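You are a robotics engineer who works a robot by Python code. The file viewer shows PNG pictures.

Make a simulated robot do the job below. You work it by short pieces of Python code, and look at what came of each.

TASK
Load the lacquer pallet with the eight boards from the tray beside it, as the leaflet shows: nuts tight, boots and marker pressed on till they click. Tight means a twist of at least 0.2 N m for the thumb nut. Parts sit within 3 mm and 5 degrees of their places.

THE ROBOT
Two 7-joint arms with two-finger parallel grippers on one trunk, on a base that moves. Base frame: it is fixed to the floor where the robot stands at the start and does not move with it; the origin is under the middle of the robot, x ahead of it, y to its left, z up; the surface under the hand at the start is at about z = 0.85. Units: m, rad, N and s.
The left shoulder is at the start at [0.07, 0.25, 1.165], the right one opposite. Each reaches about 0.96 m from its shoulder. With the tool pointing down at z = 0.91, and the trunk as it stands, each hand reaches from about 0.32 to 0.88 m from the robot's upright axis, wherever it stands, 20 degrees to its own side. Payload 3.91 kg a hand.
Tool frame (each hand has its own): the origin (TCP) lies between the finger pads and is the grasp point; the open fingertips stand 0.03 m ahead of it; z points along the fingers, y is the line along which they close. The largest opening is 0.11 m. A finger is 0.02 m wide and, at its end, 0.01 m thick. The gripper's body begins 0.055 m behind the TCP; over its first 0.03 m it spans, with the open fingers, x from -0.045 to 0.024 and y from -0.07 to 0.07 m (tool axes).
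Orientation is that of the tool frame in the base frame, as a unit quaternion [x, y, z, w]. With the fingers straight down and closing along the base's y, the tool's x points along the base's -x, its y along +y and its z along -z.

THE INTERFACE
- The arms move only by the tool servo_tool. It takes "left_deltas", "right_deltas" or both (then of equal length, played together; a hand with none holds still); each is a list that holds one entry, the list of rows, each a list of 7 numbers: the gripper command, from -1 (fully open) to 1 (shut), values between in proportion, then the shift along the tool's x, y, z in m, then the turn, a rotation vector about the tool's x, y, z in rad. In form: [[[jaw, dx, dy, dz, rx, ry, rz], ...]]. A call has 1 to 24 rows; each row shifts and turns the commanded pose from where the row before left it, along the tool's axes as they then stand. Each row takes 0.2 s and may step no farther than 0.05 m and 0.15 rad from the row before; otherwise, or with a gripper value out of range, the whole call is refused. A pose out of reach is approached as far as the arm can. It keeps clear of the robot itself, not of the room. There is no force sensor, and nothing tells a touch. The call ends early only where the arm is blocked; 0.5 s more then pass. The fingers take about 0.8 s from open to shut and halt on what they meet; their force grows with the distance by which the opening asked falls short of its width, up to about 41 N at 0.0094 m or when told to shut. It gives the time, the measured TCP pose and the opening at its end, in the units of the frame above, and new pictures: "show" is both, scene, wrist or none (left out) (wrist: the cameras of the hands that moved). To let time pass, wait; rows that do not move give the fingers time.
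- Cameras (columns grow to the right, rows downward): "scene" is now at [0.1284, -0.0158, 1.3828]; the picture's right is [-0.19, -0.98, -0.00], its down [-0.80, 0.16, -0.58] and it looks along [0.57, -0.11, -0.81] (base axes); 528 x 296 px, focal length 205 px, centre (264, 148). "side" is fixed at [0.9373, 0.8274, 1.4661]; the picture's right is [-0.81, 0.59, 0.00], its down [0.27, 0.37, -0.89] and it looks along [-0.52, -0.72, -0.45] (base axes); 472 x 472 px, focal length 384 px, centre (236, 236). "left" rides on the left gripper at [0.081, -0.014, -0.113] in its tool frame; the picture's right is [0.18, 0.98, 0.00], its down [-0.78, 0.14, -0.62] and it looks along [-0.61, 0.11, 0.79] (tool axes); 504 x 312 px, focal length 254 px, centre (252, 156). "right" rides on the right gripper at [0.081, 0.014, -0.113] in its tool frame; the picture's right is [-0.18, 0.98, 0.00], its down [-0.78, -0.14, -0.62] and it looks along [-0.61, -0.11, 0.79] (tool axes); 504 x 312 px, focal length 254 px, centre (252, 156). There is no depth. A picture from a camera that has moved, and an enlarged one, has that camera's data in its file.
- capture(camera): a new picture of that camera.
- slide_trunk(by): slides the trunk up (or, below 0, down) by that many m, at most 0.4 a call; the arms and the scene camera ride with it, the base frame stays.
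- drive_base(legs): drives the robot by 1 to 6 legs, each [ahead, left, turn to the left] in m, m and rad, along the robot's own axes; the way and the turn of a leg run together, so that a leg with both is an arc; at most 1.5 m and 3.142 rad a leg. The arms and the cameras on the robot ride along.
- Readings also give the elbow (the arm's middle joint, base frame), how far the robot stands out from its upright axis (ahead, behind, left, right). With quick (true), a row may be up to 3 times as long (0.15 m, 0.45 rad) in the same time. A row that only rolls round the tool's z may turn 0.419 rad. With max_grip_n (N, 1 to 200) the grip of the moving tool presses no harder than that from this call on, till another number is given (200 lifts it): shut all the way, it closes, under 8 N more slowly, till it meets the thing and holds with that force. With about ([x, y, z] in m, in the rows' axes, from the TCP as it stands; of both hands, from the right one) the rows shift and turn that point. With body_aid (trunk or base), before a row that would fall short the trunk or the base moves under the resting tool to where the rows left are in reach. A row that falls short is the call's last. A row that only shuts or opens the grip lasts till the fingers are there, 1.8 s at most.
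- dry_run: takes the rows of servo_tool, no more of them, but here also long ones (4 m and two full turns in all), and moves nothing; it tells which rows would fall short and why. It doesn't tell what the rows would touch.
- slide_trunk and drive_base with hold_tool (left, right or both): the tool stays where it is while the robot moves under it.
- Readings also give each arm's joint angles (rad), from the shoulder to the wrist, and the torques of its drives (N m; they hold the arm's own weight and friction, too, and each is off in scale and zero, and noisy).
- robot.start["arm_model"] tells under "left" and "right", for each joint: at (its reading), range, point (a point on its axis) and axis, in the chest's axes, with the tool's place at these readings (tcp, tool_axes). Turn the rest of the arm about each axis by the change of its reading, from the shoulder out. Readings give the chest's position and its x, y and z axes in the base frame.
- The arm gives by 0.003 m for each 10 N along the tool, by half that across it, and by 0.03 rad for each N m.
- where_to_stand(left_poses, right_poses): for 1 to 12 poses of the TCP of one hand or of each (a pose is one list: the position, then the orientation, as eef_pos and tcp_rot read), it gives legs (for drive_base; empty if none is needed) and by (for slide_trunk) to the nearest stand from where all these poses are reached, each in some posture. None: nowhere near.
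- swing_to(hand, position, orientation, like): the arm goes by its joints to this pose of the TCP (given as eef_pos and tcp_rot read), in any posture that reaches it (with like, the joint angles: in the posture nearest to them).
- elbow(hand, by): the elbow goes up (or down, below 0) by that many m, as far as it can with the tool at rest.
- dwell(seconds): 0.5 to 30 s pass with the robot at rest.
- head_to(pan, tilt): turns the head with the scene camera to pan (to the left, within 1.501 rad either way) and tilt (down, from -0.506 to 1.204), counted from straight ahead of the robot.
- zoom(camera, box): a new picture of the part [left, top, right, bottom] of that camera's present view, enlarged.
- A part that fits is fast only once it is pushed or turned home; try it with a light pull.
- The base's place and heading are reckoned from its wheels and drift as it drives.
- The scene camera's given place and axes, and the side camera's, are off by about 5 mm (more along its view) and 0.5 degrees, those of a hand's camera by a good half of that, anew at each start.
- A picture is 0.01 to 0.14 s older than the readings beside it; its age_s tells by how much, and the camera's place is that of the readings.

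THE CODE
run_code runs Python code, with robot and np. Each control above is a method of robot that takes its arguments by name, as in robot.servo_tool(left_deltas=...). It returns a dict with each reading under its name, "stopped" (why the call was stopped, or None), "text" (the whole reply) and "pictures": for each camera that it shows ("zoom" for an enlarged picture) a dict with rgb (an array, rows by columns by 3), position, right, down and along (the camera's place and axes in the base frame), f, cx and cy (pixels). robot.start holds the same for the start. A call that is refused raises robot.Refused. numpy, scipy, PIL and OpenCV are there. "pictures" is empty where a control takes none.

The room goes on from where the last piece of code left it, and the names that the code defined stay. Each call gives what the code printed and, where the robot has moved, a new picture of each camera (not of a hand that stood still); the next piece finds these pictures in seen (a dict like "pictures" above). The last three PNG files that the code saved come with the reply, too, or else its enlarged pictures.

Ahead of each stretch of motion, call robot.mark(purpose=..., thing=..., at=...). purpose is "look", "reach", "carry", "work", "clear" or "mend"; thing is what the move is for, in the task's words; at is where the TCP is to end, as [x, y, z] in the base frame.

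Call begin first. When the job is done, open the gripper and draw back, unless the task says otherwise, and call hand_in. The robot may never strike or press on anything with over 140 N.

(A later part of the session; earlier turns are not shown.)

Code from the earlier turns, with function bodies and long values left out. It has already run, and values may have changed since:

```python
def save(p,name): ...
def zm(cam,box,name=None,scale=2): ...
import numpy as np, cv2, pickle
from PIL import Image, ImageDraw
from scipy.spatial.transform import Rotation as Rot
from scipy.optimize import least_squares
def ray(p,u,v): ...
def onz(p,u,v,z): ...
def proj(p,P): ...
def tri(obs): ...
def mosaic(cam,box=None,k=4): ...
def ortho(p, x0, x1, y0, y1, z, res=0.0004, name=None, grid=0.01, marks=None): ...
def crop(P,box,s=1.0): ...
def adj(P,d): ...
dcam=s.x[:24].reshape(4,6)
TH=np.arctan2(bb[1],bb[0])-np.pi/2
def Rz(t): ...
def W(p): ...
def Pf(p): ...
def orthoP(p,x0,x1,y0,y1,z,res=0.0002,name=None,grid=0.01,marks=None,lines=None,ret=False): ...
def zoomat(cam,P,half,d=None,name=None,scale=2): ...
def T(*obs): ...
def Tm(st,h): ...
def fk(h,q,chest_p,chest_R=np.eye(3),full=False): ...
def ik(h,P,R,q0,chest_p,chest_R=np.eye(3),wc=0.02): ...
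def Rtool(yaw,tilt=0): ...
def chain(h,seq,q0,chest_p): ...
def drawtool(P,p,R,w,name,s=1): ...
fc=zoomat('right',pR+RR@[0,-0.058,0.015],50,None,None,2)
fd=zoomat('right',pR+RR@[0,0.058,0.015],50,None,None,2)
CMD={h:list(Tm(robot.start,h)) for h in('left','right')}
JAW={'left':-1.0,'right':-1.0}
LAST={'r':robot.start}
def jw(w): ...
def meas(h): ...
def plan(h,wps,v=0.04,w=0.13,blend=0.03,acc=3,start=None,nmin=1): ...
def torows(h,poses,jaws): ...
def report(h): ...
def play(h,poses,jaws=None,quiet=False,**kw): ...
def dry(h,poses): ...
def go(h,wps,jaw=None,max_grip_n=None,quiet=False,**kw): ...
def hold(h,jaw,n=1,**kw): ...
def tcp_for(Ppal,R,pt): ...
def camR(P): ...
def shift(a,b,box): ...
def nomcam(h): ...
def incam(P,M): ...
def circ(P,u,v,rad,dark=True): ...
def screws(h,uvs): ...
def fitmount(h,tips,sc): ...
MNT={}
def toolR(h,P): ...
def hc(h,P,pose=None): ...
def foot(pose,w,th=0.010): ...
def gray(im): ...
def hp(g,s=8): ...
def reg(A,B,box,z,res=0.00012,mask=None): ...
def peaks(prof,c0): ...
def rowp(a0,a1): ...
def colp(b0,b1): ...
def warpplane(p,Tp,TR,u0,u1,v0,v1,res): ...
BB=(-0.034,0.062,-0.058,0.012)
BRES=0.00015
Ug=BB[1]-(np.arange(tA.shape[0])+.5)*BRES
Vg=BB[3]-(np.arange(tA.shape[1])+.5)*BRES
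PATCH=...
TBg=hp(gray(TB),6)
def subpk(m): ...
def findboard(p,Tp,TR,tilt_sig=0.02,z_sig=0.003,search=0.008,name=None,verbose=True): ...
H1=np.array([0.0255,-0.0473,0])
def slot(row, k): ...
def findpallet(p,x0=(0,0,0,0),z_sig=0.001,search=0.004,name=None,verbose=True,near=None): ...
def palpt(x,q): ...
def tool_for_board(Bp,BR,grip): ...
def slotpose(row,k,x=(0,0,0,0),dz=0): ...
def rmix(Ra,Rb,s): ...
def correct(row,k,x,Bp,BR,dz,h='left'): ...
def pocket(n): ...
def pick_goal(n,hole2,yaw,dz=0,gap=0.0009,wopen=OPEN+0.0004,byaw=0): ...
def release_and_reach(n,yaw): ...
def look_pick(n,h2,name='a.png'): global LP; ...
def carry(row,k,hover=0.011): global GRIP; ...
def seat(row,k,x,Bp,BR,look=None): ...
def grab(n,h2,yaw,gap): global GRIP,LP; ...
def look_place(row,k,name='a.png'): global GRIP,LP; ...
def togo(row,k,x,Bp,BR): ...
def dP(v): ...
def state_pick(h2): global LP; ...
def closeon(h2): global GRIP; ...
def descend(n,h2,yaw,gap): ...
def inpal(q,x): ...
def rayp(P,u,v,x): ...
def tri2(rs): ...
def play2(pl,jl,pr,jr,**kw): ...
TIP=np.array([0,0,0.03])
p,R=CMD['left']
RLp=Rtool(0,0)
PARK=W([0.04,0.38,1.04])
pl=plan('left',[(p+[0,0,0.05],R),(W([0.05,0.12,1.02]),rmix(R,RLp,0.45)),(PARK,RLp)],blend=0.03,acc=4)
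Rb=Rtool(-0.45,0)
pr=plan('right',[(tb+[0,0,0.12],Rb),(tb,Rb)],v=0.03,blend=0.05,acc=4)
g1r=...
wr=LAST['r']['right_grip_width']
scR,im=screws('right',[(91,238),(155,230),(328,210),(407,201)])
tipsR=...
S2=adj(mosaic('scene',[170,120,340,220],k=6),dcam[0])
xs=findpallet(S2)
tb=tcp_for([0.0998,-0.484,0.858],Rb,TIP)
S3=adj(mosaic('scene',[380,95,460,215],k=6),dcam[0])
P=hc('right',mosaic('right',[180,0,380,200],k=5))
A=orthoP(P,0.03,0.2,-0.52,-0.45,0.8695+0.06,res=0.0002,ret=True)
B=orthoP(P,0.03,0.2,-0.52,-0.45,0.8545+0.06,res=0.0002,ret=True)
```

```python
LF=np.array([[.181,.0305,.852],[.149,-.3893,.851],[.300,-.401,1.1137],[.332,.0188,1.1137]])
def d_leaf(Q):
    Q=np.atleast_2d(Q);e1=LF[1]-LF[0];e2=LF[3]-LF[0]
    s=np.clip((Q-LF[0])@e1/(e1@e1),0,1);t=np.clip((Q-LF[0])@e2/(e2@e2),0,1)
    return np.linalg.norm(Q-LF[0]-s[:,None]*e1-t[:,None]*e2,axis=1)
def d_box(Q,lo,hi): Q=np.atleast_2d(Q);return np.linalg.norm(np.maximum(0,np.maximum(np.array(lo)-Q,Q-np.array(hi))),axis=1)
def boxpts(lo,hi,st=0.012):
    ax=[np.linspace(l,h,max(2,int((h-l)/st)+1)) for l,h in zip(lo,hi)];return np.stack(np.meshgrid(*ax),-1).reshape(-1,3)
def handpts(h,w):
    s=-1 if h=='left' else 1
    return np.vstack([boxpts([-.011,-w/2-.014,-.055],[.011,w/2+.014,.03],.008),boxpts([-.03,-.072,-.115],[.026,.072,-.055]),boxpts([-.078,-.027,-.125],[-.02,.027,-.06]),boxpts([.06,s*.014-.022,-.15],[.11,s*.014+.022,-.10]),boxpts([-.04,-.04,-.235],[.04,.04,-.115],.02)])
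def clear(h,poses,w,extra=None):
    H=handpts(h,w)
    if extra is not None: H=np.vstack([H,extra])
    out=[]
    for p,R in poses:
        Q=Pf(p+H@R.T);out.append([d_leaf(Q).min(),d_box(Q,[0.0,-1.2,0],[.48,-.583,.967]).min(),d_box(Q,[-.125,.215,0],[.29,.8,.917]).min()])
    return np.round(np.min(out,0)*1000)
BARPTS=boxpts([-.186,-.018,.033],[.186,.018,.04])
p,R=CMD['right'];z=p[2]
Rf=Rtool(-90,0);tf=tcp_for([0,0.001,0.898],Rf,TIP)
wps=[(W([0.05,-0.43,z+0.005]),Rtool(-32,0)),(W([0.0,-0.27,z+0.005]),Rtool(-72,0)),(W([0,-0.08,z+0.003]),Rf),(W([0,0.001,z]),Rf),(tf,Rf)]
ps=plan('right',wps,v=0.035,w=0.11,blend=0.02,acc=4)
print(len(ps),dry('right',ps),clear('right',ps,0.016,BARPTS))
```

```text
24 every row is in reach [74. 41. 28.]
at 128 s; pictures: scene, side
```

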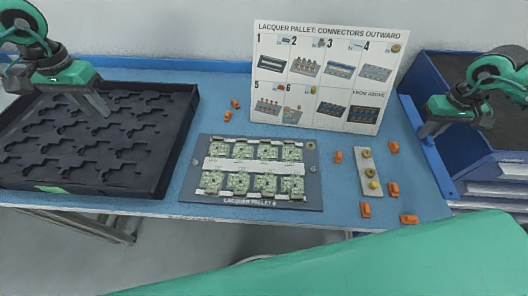

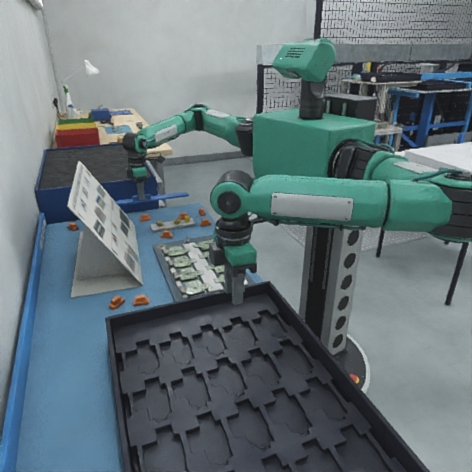

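```python
robot.mark(purpose='carry',thing='bar',at=list(tf))
play('right',ps)
BP=hc('right',mosaic('right',[40,0,470,200],k=4));save(BP,'a.png')
e1=zoomat('scene',W([0,0.17,0.89]),22,dcam[0],None,1.2);e2=zoomat('scene',W([0,-0.17,0.89]),22,dcam[0],None,1.2)
Image.fromarray(np.hstack([e1['rgb'],e2['rgb']])).save('b.png')
e3=zoomat('side',W([0,0.17,0.89]),16,dcam[1],None,1.2);e4=zoomat('side',W([0,-0.17,0.89]),16,dcam[1],None,1.2)
Image.fromarray(np.hstack([e3['rgb'],e4['rgb']])).save('c.png')
```

```text
t134.0 right tcp(P) [ -3.    0.9 929.8] err(P,mm) [-3.04 -0.15  1.8 ] rot [0.004  0.002  0.0014] w 0.0156 q [ 1.35  0.46 -1.48  2.11 -1.74  1.66  0.32]
at 134 s; pictures: scene, right, side, a.png, b.png, c.png
```

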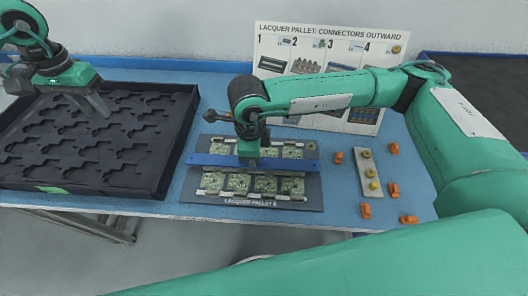

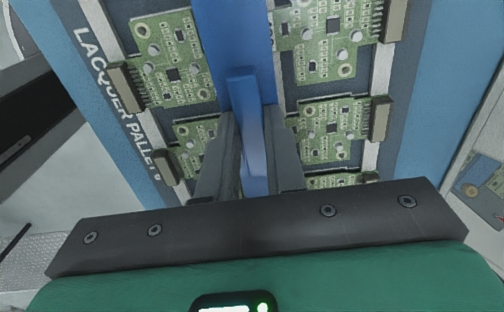

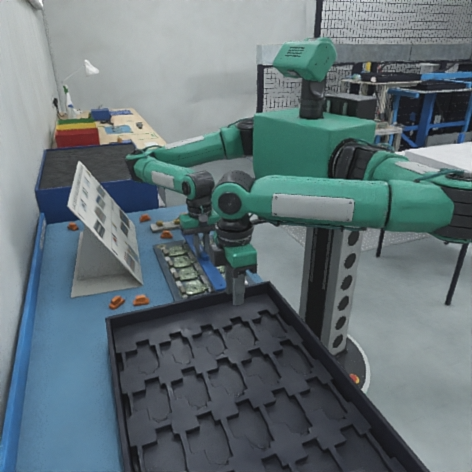

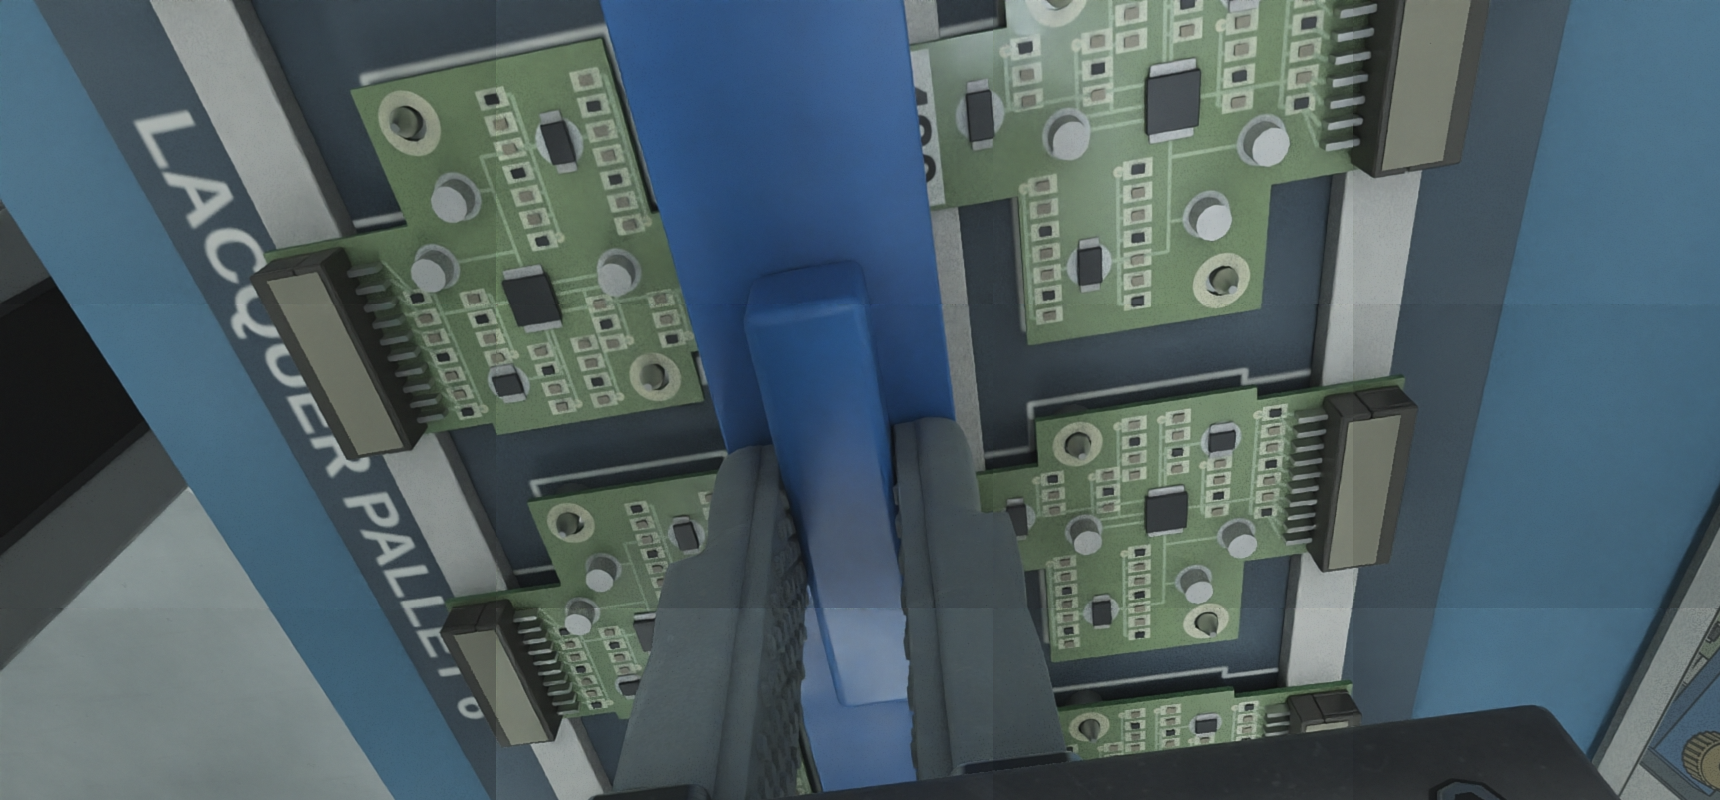

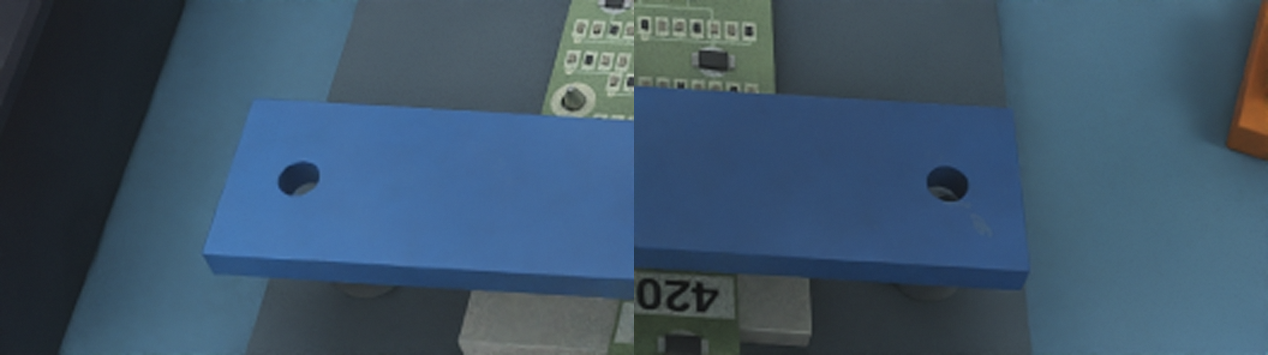

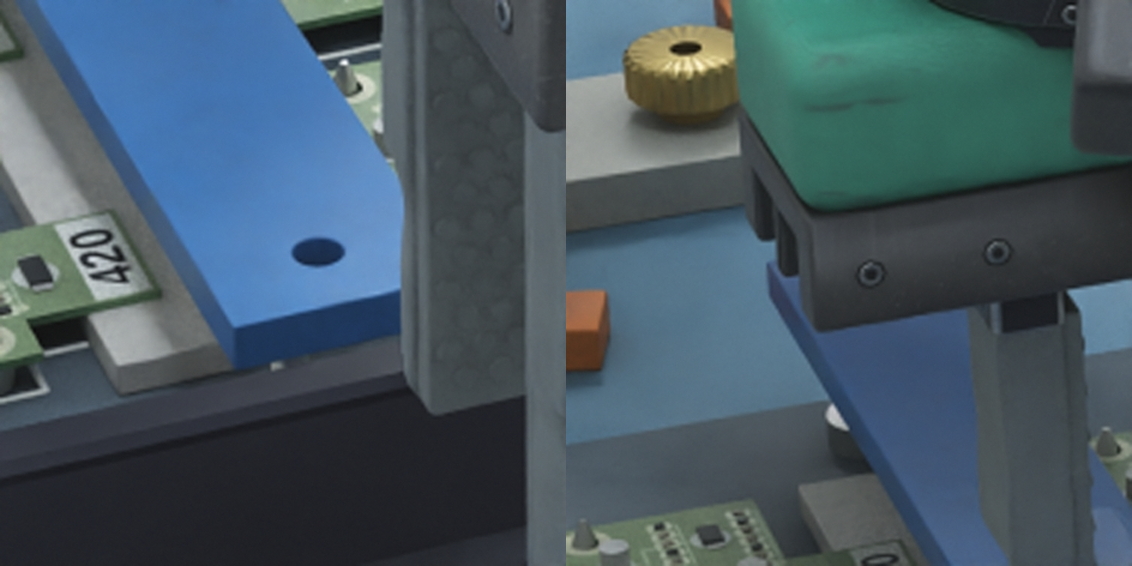

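```python
handoff={('N',0):(-.1,-.15),('N',1):(.62,-.45),('N',2):(.65,-.43),('N',3):(-.3,-.1),('F',0):(-.35,.3),('F',1):(-.24,-.15),('F',2):(.3,-.22),('F',3):(-.6,-.1)}
A_=[];B_=[];tmp={}
for key in handoff:
    Sp,SR=slotpose(*key,xs);Bp,BR=findboard(S2,Sp,SR,tilt_sig=0.001,z_sig=0.0001,search=0.002,verbose=False)
    c=Pf(Bp+BR@H1/2)[:2];Sp0,SR0=slotpose(*key);tmp[key]=(c,np.arctan2((SR.T@BR)[1,0],(SR.T@BR)[0,0]))
    A_.append(c);B_.append(Pf(Sp0+SR0@H1/2)[:2]+np.array(handoff[key])/1000)
A_=np.array(A_);B_=np.array(B_);za=A_[:,0]+1j*A_[:,1];zb=B_[:,0]+1j*B_[:,1]
co=np.linalg.lstsq(np.c_[za,np.ones(8)],zb,rcond=None)[0];print(abs(co[0]),np.angle(co[0]),co[1],np.round((co[0]*za+co[1]-zb)*1000,2))
BOARDS={}
for key,(c,dy) in tmp.items():
    zc=co[0]*(c[0]+1j*c[1])+co[1];R=slotpose(*key)[1]@Rz(dy)
    BOARDS[key]=(W([zc.real,zc.imag,0.8666])-R@H1/2,R)
def patches(p,Tp,TR,s,thr=0.7):
    g=hp(gray(warpplane(p,Tp,TR,*BB,BRES)),6);X=[];uv=[];h_=19
    for (x,y) in PATCH:
        if x-h_-s<0 or y-h_-s<0: continue
        xx,yy,mx=subpk(cv2.matchTemplate(g[y-h_-s:y+h_+s+1,x-h_-s:x+h_+s+1],TBg[y-h_:y+h_+1,x-h_:x+h_+1],cv2.TM_CCOEFF_NORMED))
        if mx>thr:
            m=np.array([Ug[y],Vg[x],0]);X.append(Tp+TR@m);uv.append(proj(p,Tp+TR@(m-[(yy-s)*BRES,(xx-s)*BRES,0])))
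    return X,uv
def localize(P,rs_=0.002,ps_=0.004,verbose=True,search=0.007,thr=0.65):
    """camera placed in the pallet model by the seated boards"""
    Hh,Ww=P['rgb'].shape[:2];vis=[]
    for key,(Tp,TR) in BOARDS.items():
        c=Tp+TR@[0.005,-0.022,0]
        if (c-P['position'])@P['along']<0.03: continue
        u,v=proj(P,c)
        if -40<u<Ww+40 and -40<v<Hh+40: vis.append(key)
    k=int(search/BRES);sub=TBg[200:480,40:440];acc=0
    for key in vis:
        Tp,TR=BOARDS[key]
        g=hp(gray(warpplane(P,Tp,TR,BB[0]-k*BRES,BB[1]+k*BRES,BB[2]-k*BRES,BB[3]+k*BRES,BRES)),6)
        m=cv2.matchTemplate(g[200:480+2*k,40:440+2*k],sub,cv2.TM_CCORR)/sub.size
        acc=acc+(m if key[0]=='F' else m[::-1,::-1])
    x,y,mx=subpk(acc);d=np.r_[dP([(y-k)*BRES,(x-k)*BRES,0]),0,0,0]
    for s in (10,6,4):
        Q=adj(P,d);X=[];uv=[]
        for key in vis:
            a,b=patches(Q,*BOARDS[key],s,thr);X+=a;uv+=b
        X=np.array(X);uv=np.array(uv);sc=np.linalg.norm(X-P['position'],axis=1)[:,None]/P['f']
        f=lambda d:np.r_[((proj(adj(P,d),X)-uv)*sc/0.00025).ravel(),d[:3]/ps_,d[3:]/rs_]
        s_=least_squares(f,d,loss='soft_l1',x_scale=[.001]*3+[.005]*3);d=s_.x
    Q=adj(P,d)
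    if 'tool' in P:
        p,R=P['tool'];D=Rot.from_rotvec(d[3:]).as_matrix();Q['tool']=(Q['position']+D@(p-P['position']),D@R);Q['cmd']=(p,R)
    if verbose: print(' loc: boards %d n %d rms %.2f shift %s rot %s'%(len(vis),len(X),np.sqrt(np.mean(s_.fun[:-6]**2))*0.25,np.round(d[:3]@Rz(TH)*1000,2),np.round(d[3:]@Rz(TH),4)),('tool true-cmd %s'%np.round((Q['tool'][0]-P['tool'][0])@Rz(TH)*1000,2)) if 'tool' in P else '')
    Q['d']=d
    return Q
BPl=localize(BP)
S4=localize(adj(mosaic('scene',[170,120,340,220],k=6),dcam[0]),rs_=0.001,ps_=0.002,thr=0.55)
D4=localize(adj(mosaic('side',[140,225,260,310],k=6),dcam[1]),rs_=0.0005,ps_=0.002,thr=0.5)
def moved(Z,Q): return adj(Z,Q['d'])
e1l,e2l,e3l=moved(e1,S4),moved(e2,S4),moved(e3,D4)
tp,tR=BPl['tool'];print('tip',Pf(tp+tR@TIP),'bar ends by the hand',[Pf(tp+tR@np.array([-0.001+s*0.1703,0,0.0335]))*1000 for s in(1,-1)])
print('left hole',T((e1l,299,179),(e3l,318,252)))
zt=Pf(tp+tR@[0,0,0.0335])[2]
print('left',Pf(onz(e1l,299,179,zt))*1000,'right',Pf(onz(e2l,947-634,184,zt))*1000,'dia',np.linalg.norm(onz(e2l,926-634,184,zt)-onz(e2l,968-634,184,zt)))
orthoP(BPl,-0.04,0.04,-0.09,0.09,zt,res=0.00015,name='a.png',lines=[[(s*.018,-.1),(s*.018,.1)] for s in(1,-1)]);
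```

```text
0.9951484382328095 0.0008447053213141877 (-0.000784125781945006+7.461231442247743e-05j) [-0.03+0.09j  0.03-0.08j -0.04+0.02j  0.02-0.2j   0.37-0.12j -0.14+0.01j -0.52+0.19j  0.31+0.09j]
 loc: boards 6 n 79 rms 0.10 shift [-3.03  1.89  0.4 ] rot [-0.0008  0.0007  0.0011] tool true-cmd [-3.02  1.79  0.48]
 loc: boards 8 n 159 rms 0.10 shift [ 0.38 -0.08 -0.91] rot [ 0.0001 -0.0005  0.0011] 
 loc: boards 8 n 103 rms 0.12 shift [ 0.31  1.96 -1.62] rot [-0.0018 -0.0004 -0.0001] 
tip [-0.0031  0.0029  0.8985] bar ends by the hand [array([ -3.659 , 172.1799, 895.4307]), array([  -2.5996, -168.4172,  894.5149])]
left hole (array([ -3.8, 173.1, 897. ]), [0.1, 0.1])
left [ -2.4154 173.9747 894.9755] right [  -2.3593 -167.327   894.9755] dia 0.007969153843002211
at 134 s; pictures: a.png
```

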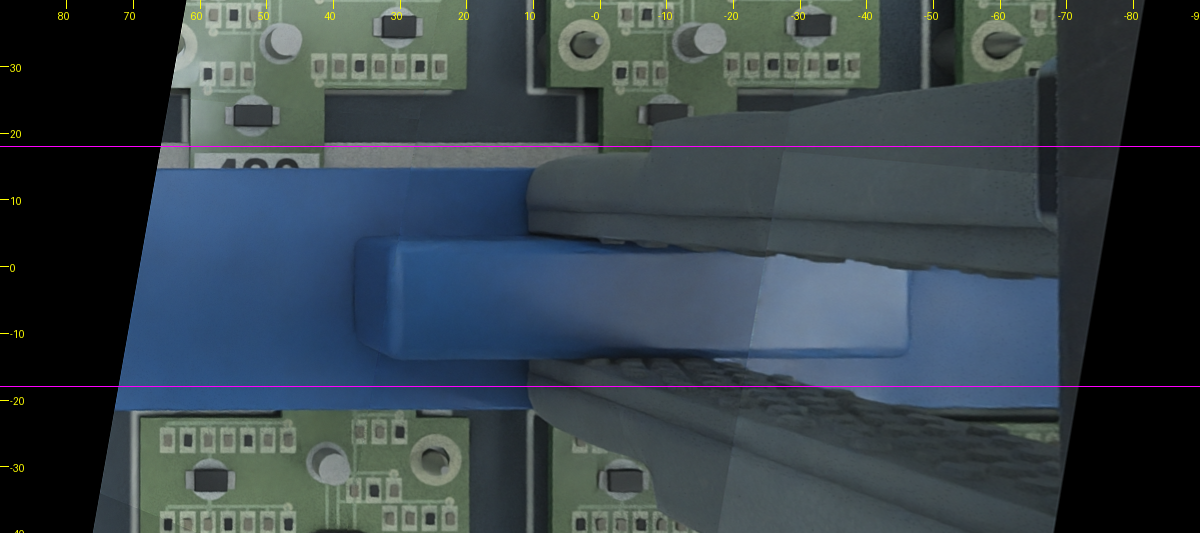

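```python
p,R=CMD['right']
t=p+dP([0.00315,-0.0028,-0.0035]);R2=Rz(np.radians(-0.15))@R
go('right',[(t,R2)],v=0.003,acc=1.5)
def barlook():
    global BPl,e1l,e2l,e3l
    BPl=localize(hc('right',mosaic('right',[40,0,470,200],k=4)))
    S4=localize(adj(mosaic('scene',[170,120,340,220],k=6),dcam[0]),rs_=0.001,ps_=0.002,thr=0.55)
    tp,tR=BPl['tool'];E=[tp+tR@np.array([s*0.1703,0,0.0326]) for s in(1,-1)]
    print('ends by hand',[np.round(Pf(e)*1000,2) for e in E])
    ims=[]
    for e in E:
        z=moved(zoomat('scene',e,22,dcam[0],None,1.2),S4);u,v=proj(z,e);u,v=circ(z,u,v,30)
        print(' by scene',np.round(Pf(onz(z,u,v,e[2]))*1000,2))
        I=Image.fromarray(z['rgb']);d=ImageDraw.Draw(I);d.line([(u-4,v),(u+4,v)],fill='red');d.line([(u,v-4),(u,v+4)],fill='red');ims.append(np.array(I))
    Image.fromarray(np.hstack(ims)).save('b.png')
barlook()
```

```text
t135.1 right tcp(P) [  1.1  -2.3 926.2] err(P,mm) [-2.04 -0.48  1.7 ] rot [0.004 0.002 0.004] w 0.0156 q [ 1.35  0.48 -1.48  2.11 -1.75  1.66  0.3 ] 
 loc: boards 5 n 80 rms 0.10 shift [-2.61  1.05  0.09] rot [-0.001   0.0006  0.0021] tool true-cmd [-2.51  0.91  0.18]
 loc: boards 8 n 160 rms 0.10 shift [ 0.34 -0.04 -0.9 ] rot [-0.     -0.0005  0.001 ] 
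ends by hand [array([ -0.12, 169.5 , 892.57]), array([   1.17, -171.1 ,  891.59])]
 by scene [  0.65 169.95 892.57]
 by scene [   1.77 -171.35  891.59]
at 135 s; pictures: scene, right, side, b.png
```

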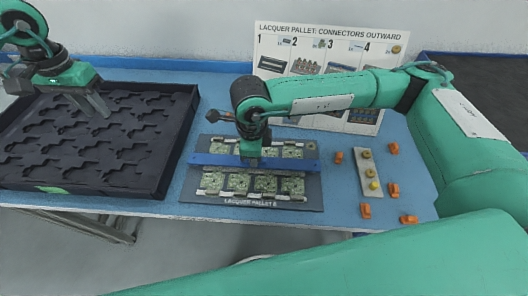

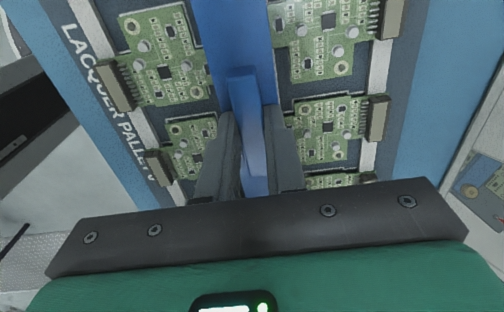

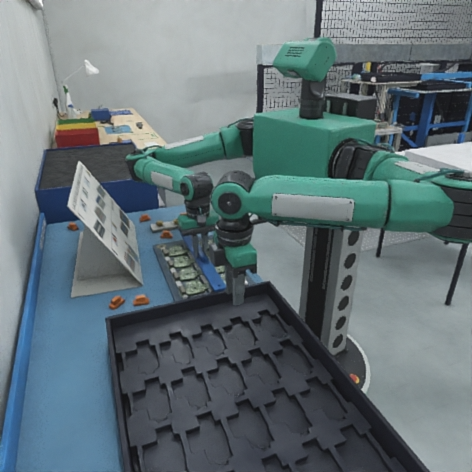

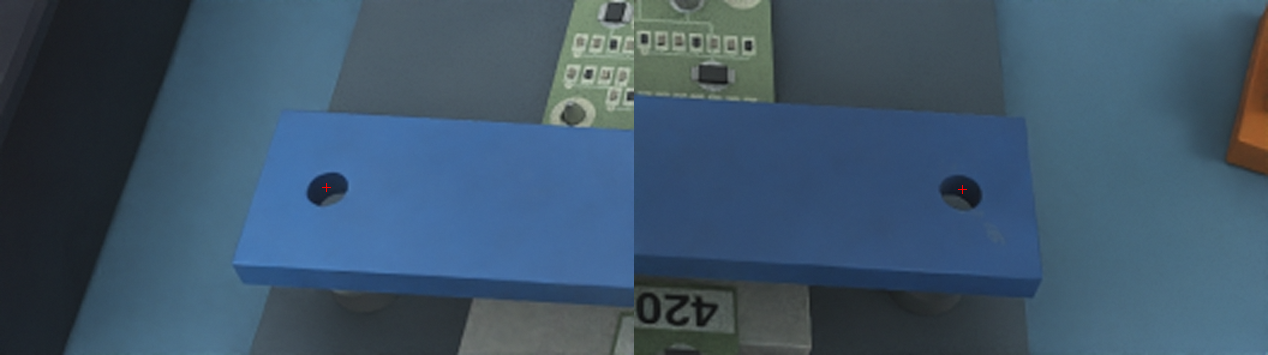

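```python
p,R=CMD['right'];R2=Rz(np.radians(-0.2))@R
t=p+dP([-0.0004,0.0005,-0.0075])
go('right',[(p+dP([-0.0004,0.0005,-0.0005]),R2),(t,R2)],v=0.002,blend=0.0005,acc=1.5)
barlook()
```

```text
t136.4 right tcp(P) [ -0.8  -1.9 918.3] err(P,mm) [-3.51 -0.55  1.3 ] rot [ 0.0019 -0.004   0.0003] w 0.0156 q [ 1.34  0.48 -1.49  2.11 -1.77  1.65  0.31] 
 loc: boards 5 n 78 rms 0.10 shift [-2.23  1.32  0.42] rot [-0.0007  0.0007  0.0014] tool true-cmd [-2.19  1.22  0.48]
 loc: boards 8 n 170 rms 0.10 shift [ 0.44 -0.01 -0.88] rot [-0.     -0.0003  0.0011] 
ends by hand [array([  1.28, 170.27, 885.13]), array([   0.04, -170.33,  884.64])]
 by scene [  2.31 170.74 885.13]
 by scene [   0.31 -170.31  884.64]
at 136 s; pictures: scene, right, side, b.png
```

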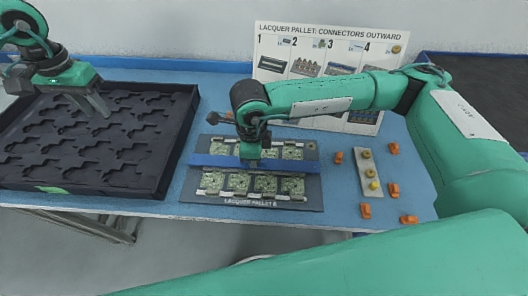

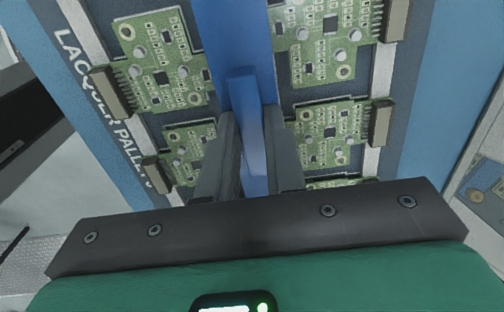

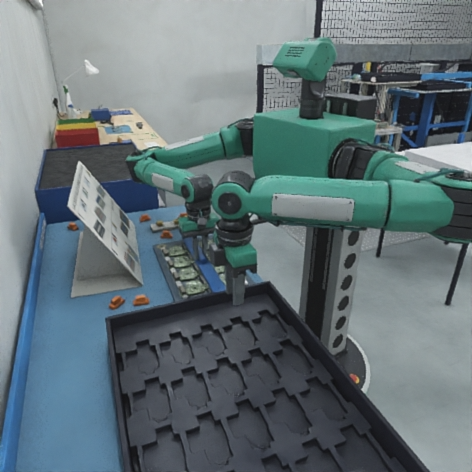

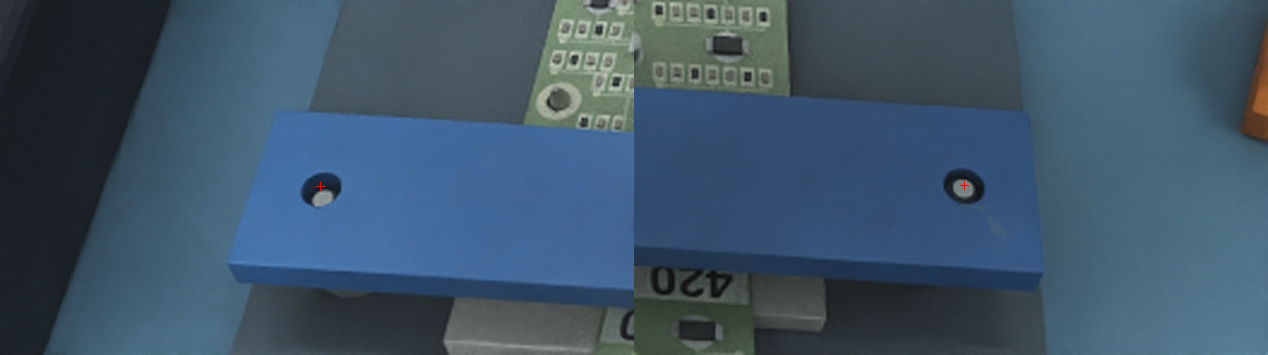

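```python
p,R=CMD['right'];R2=Rz(np.radians(0.08))@R
t=p+dP([-0.0005,0,-0.0127])
go('right',[(t,R2)],v=0.004,acc=2)
barlook()
e3=zoomat('side',W([0.0,0.15,0.87]),20,dcam[1],'a.png',2)
```

```text
t137.8 right tcp(P) [  0.1  -1.6 907.3] err(P,mm) [-2.14 -0.32  3.  ] rot [-0.0012 -0.0016  0.0005] w 0.0156 q [ 1.32  0.47 -1.51  2.1  -1.79  1.64  0.31] 
 loc: boards 4 n 72 rms 0.10 shift [-2.52  1.34  2.15] rot [-0.0009  0.0001  0.0006] tool true-cmd [-2.48  1.24  2.22]
 loc: boards 8 n 159 rms 0.09 shift [ 0.38 -0.07 -0.79] rot [ 0.     -0.0003  0.001 ] 
ends by hand [array([  0.56, 170.14, 873.45]), array([  -0.85, -170.45,  874.39])]
 by scene [ -1.05 169.26 873.45]
 by scene [  -3.98 -168.47  874.39]
at 138 s; pictures: scene, right, side, b.png, a.png
```

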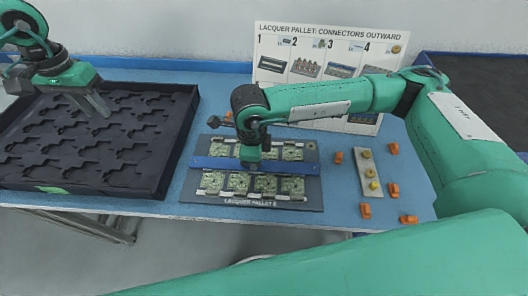

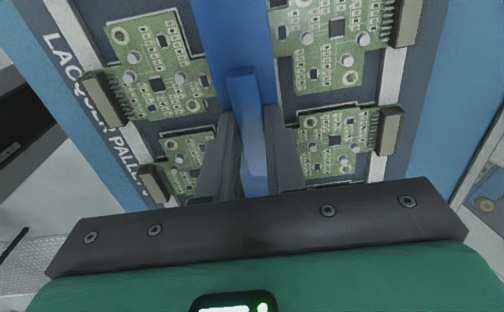

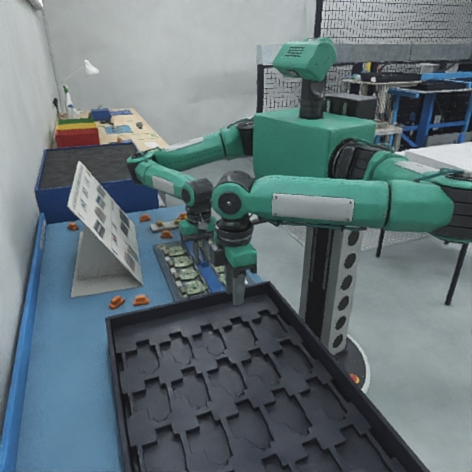

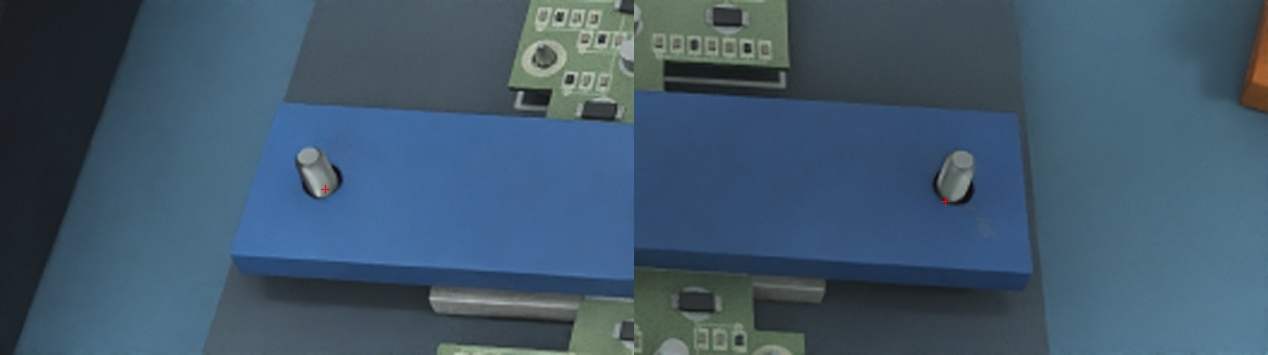

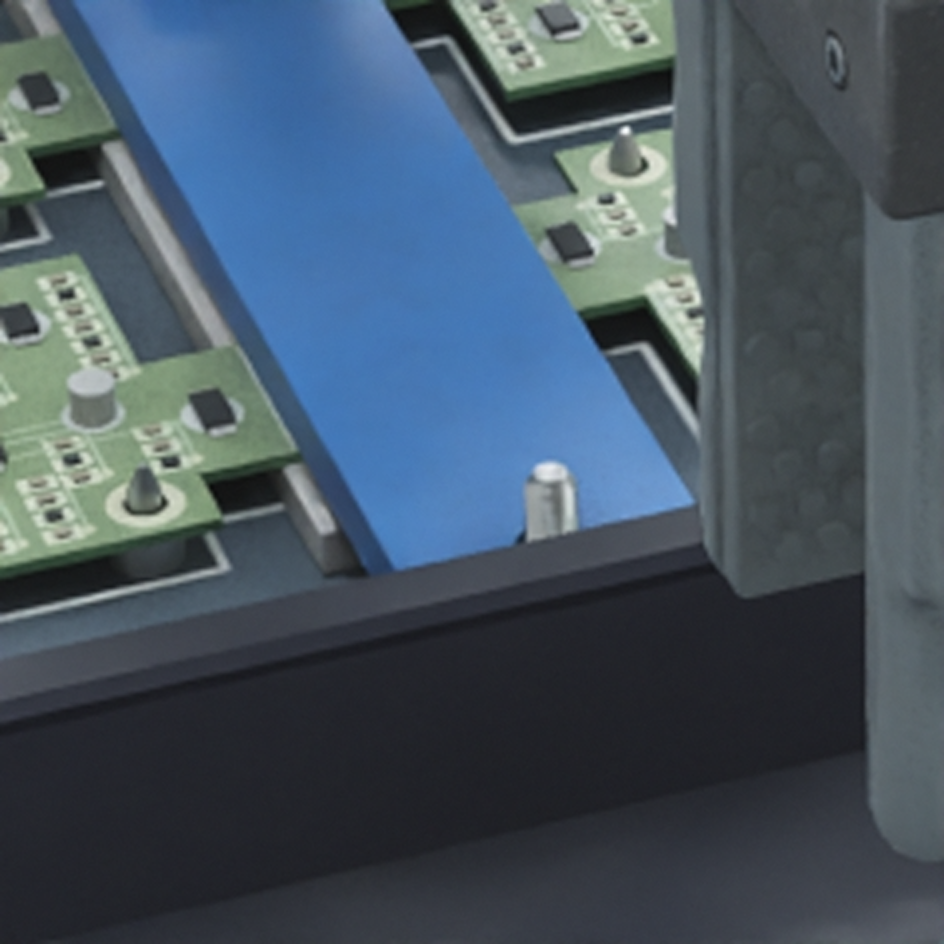

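```python
p,R=CMD['right']
robot.mark(purpose='clear',thing='bar',at=list(p+[0,0,0.05]))
hold('right',jw(0.026),quiet=True)
ROFF=np.array([0.002,0.0,-0.001])   # commanded minus true, right hand
Rn=Rtool(0,0);tn=tcp_for(np.array([-0.0024,-0.3279,0.8745+0.015])+ROFF,Rn,TIP)
wps=[(p+[0,0,0.045],R),(W([0,-0.16,0.965]),Rtool(-45,0)),(tn+[0,0,0.035],Rn),(tn,Rn)]
ps=plan('right',wps,blend=0.022,acc=3.5);print(len(ps),dry('right',ps),clear('right',ps,0.04))
robot.mark(purpose='reach',thing='thumb nut',at=list(tn))
play('right',ps,[jw(0.026)]*3+[jw(0.038)]*(len(ps)-3))
P=hc('right',mosaic('right',[150,0,380,200],k=5));NP0=P;save(P,'a.png')
orthoP(P,-0.06,0.09,-0.38,-0.28,0.8735,res=0.0002,name='b.png',lines=foot(P['tool'],0.038));
e3=zoomat('side',W([0.03,-0.33,0.87]),14,dcam[1],'c.png',2)
```

```text
17 every row is in reach [128. 183. 143.]
t143.0 right tcp(P) [  -0.4 -329.4  920.4] err(P,mm) [-0.01 -1.47  1.9 ] rot [-0.004  -0.0005  0.0015] w 0.0375 q [ 1.22  1.5  -1.42  2.45 -1.74  1.47 -1.92]
at 143 s; pictures: scene, right, side, a.png, b.png, c.png
```

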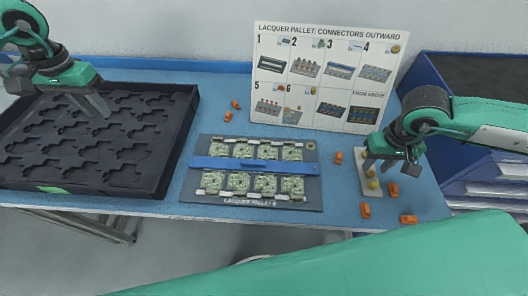

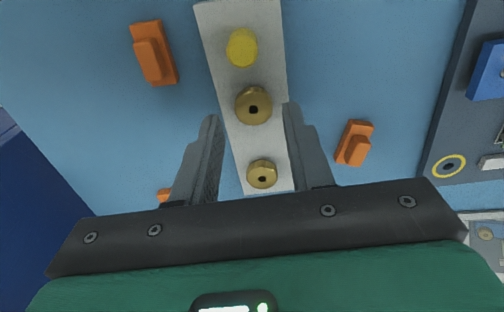

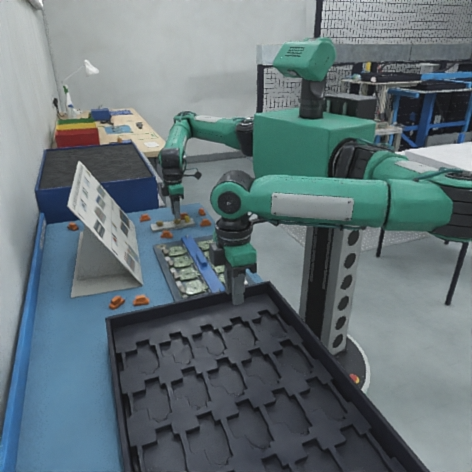

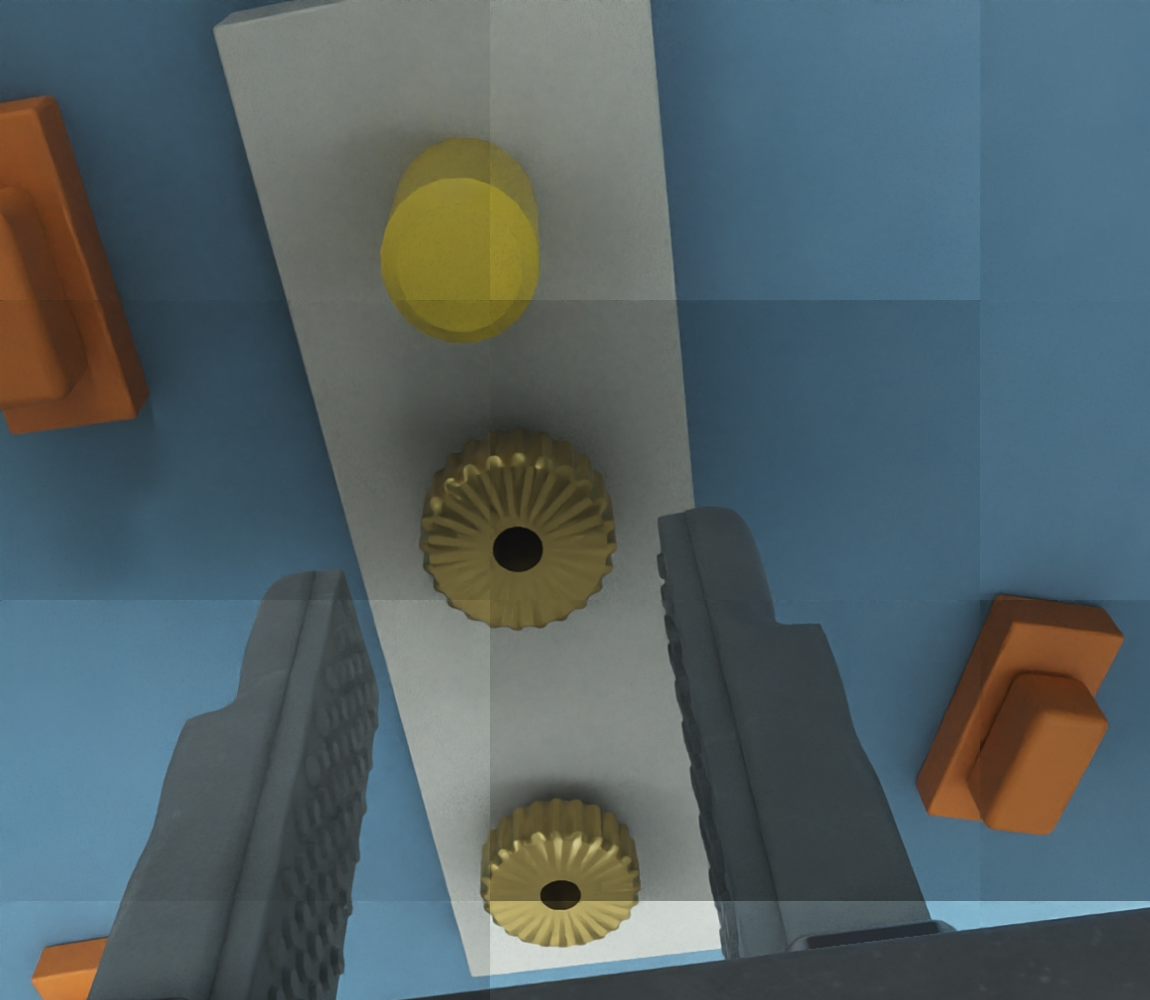

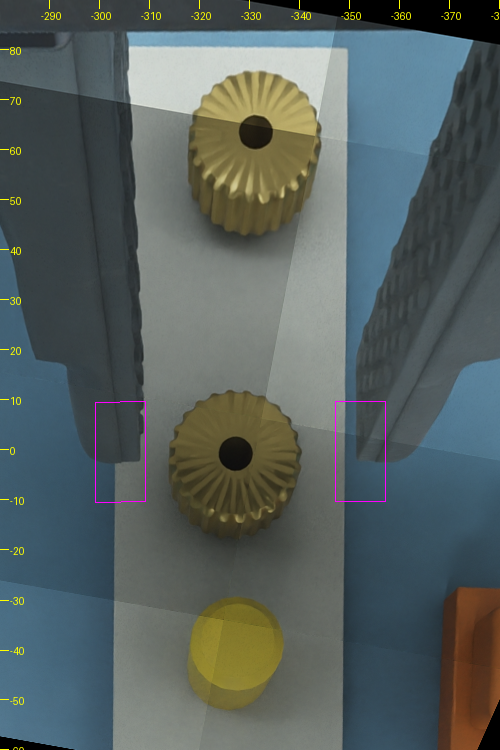

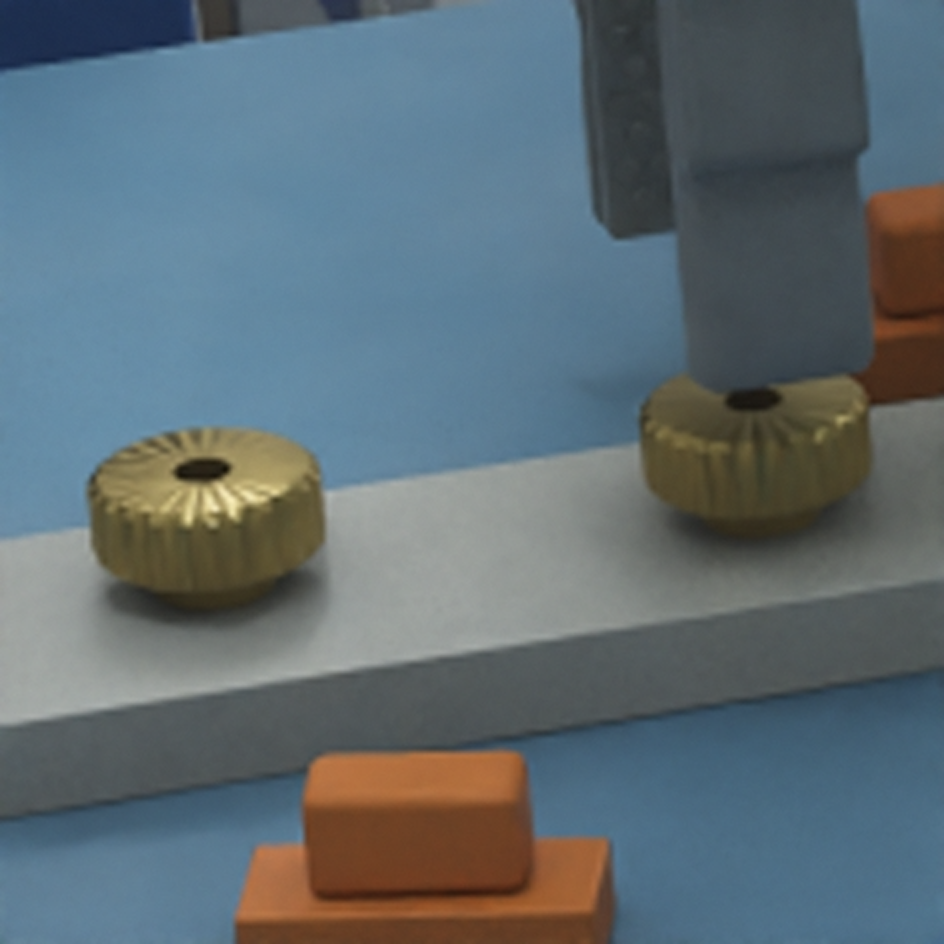

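```python
u,v=circ(NP0,517,549,40);nc=Pf(onz(NP0,u,v,0.8745));print(nc)
tn=tcp_for([nc[0],nc[1],0.865],Rn,TIP)
robot.mark(purpose='reach',thing='thumb nut',at=list(tn))
go('right',[(tn,Rn)],v=0.008,acc=2)
P=hc('right',mosaic('right',[200,60,320,170],k=6));u,v=proj(P,W(nc));u2,v2=circ(P,u,v,55)
X,e=tri([(NP0,*circ(NP0,517,549,40)),(P,u2,v2)]);print(Pf(X),e,Pf(onz(P,u2,v2,0.8745)),Pf(CMD['right'][0]))
hold('right',1.0,max_grip_n=30)
P=hc('right',mosaic('right',[200,60,320,170],k=6));u2,v2=circ(P,u2,v2,55);save(P,'a.png')
tp,tR=P['tool'];print('nut in tool',tR.T@(onz(P,u2,v2,0.8745)-tp))
e3=zoomat('side',W([0.0,-0.33,0.875]),12,dcam[1],'c.png',2)
print(LAST['r']['right_joint torques'])
```

```text
[-0.0013 -0.327   0.8745]
t144.2 right tcp(P) [  -3.1 -325.9  897.2] err(P,mm) [-1.74  1.09  2.2 ] rot [-0.004  -0.0005  0.0015] w 0.0375 q [ 1.17  1.49 -1.45  2.44 -1.81  1.42 -1.91] 
[-0.0053 -0.327   0.8817] [0.6, 0.6] [-0.0011 -0.3285  0.8745] [-0.0013 -0.327   0.895 ]
t145.2 right tcp(P) [  -3.5 -326.   897.7] err(P,mm) [-2.16  1.08  2.7 ] rot [-0.0032 -0.0065 -0.0005] w 0.0245 q [ 1.17  1.49 -1.45  2.45 -1.81  1.42 -1.91] 
nut in tool [-0.0003  0.      0.0205]
[7.28, 8.0, 5.98, 2.62, 0.17, -0.22, 0.29]
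at 145 s; pictures: scene, right, side, a.png, c.png
```

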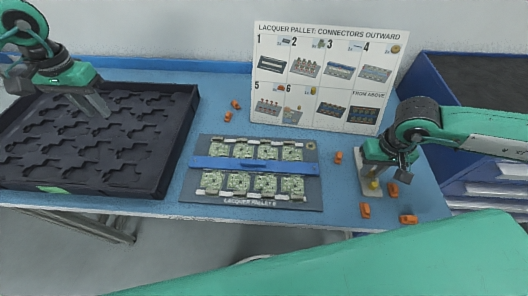

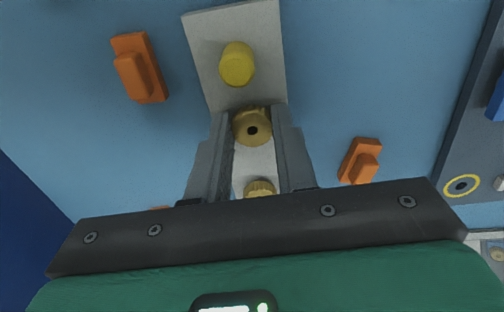

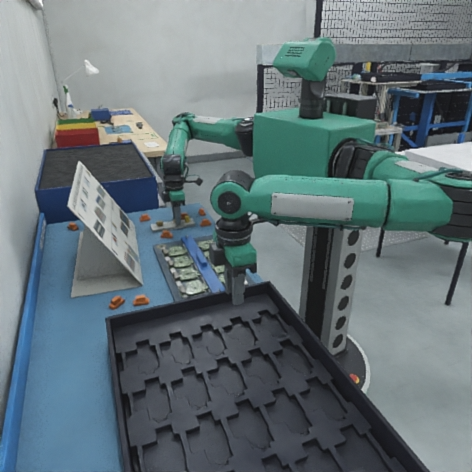

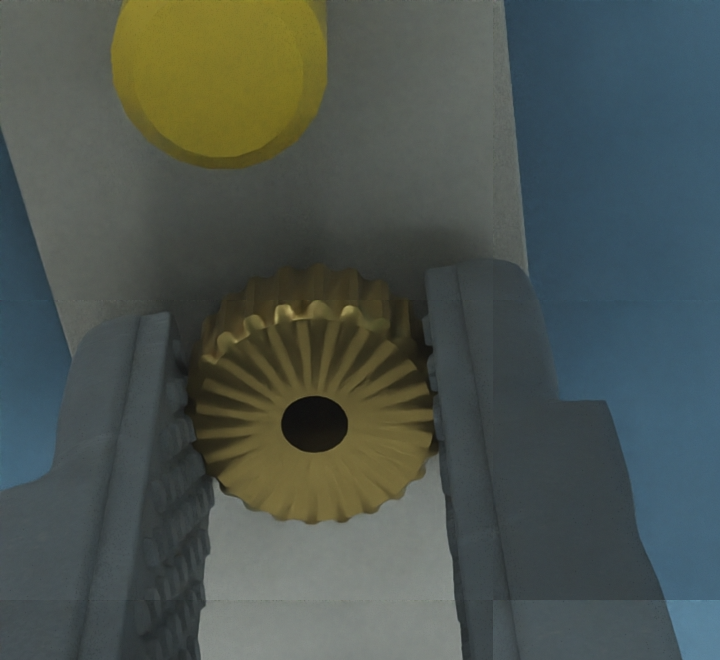

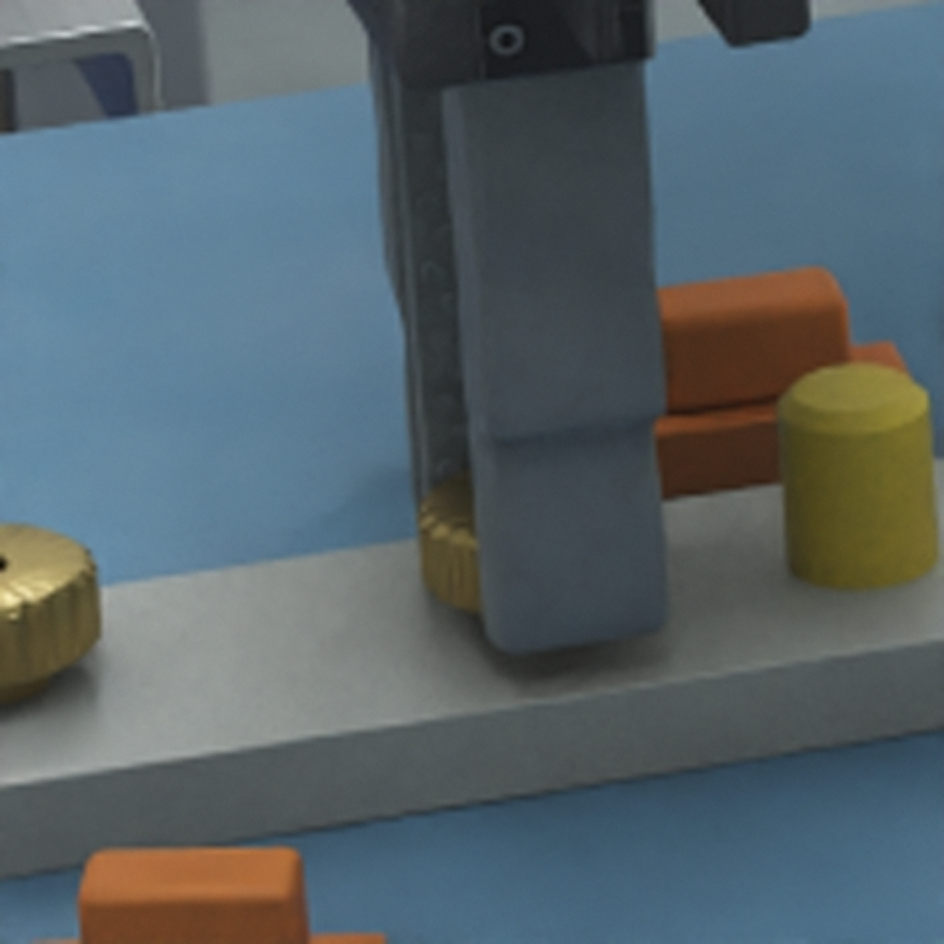

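```python
NUT=np.array([-0.0006,0,0.021])
p,R=CMD['right'];Rs=Rtool(72,0)
ts=tcp_for(np.array([0,-0.1703,0.902])+[0.002,-0.0008,-0.0005],Rs,NUT)
wps=[(p+[0,0,0.05],R),(ts+[0,0,0.025],Rs),(ts,Rs)]
ps=plan('right',wps,v=0.03,blend=0.015,acc=3.5);print(len(ps),dry('right',ps),clear('right',ps,0.03))
robot.mark(purpose='carry',thing='thumb nut',at=list(ts))
r=play('right',ps);print([l for l in r['text'].split('\n') if 'allow' in l])
def nutlook(sb,name='a.png'):
    global NL,S4
    NL=P=localize(hc('right',mosaic('right',[40,0,470,200],k=4)));tp,tR=P['tool']
    u,v=proj(P,tp+tR@NUT);u,v=circ(P,u,v,38)
    q=onz(P,u,v,(tp+tR@NUT)[2]);print('nut top by hand',np.round(Pf(q)*1000,2),'in tool',np.round(tR.T@(q-tp)*1000,2),'axis',np.round(-tR[:,2]@Rz(TH),4))
    save(P,name)
    S4=localize(adj(mosaic('scene',[170,120,340,220],k=6),dcam[0]),rs_=0.001,ps_=0.002,thr=0.55)
    return q,(P,u,v)
q,ob=nutlook(-1)
e1l=moved(zoomat('scene',q,22,dcam[0],'b.png',2),S4)
e3=zoomat('side',q,14,dcam[1],'c.png',2)
```

```text
15 every row is in reach [120. 184. 311.]
t148.6 right tcp(P) [   0.5 -170.8  924.9] err(P,mm) [-1.32  0.87  2.4 ] rot [0.0043 0.0013 0.0001] w 0.0245 q [ 1.33  0.98 -1.48  2.39 -1.74  1.59 -2.73] 
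["right joints allow a turn about the tool's z of: [5.76, -0.175]"]
 loc: boards 3 n 43 rms 0.10 shift [-1.38  1.15  1.63] rot [0.0011 0.0003 0.0013] tool true-cmd [-1.5   1.32  1.7 ]
nut top by hand [   0.56 -170.65  903.2 ] in tool [ 0.32 -0.39 20.99] axis [ 0.0011 -0.0059  1.    ]
 loc: boards 8 n 185 rms 0.09 shift [ 0.31 -0.06 -0.85] rot [ 0.     -0.0005  0.0009]
at 149 s; pictures: scene, right, side, a.png, b.png, c.png
```

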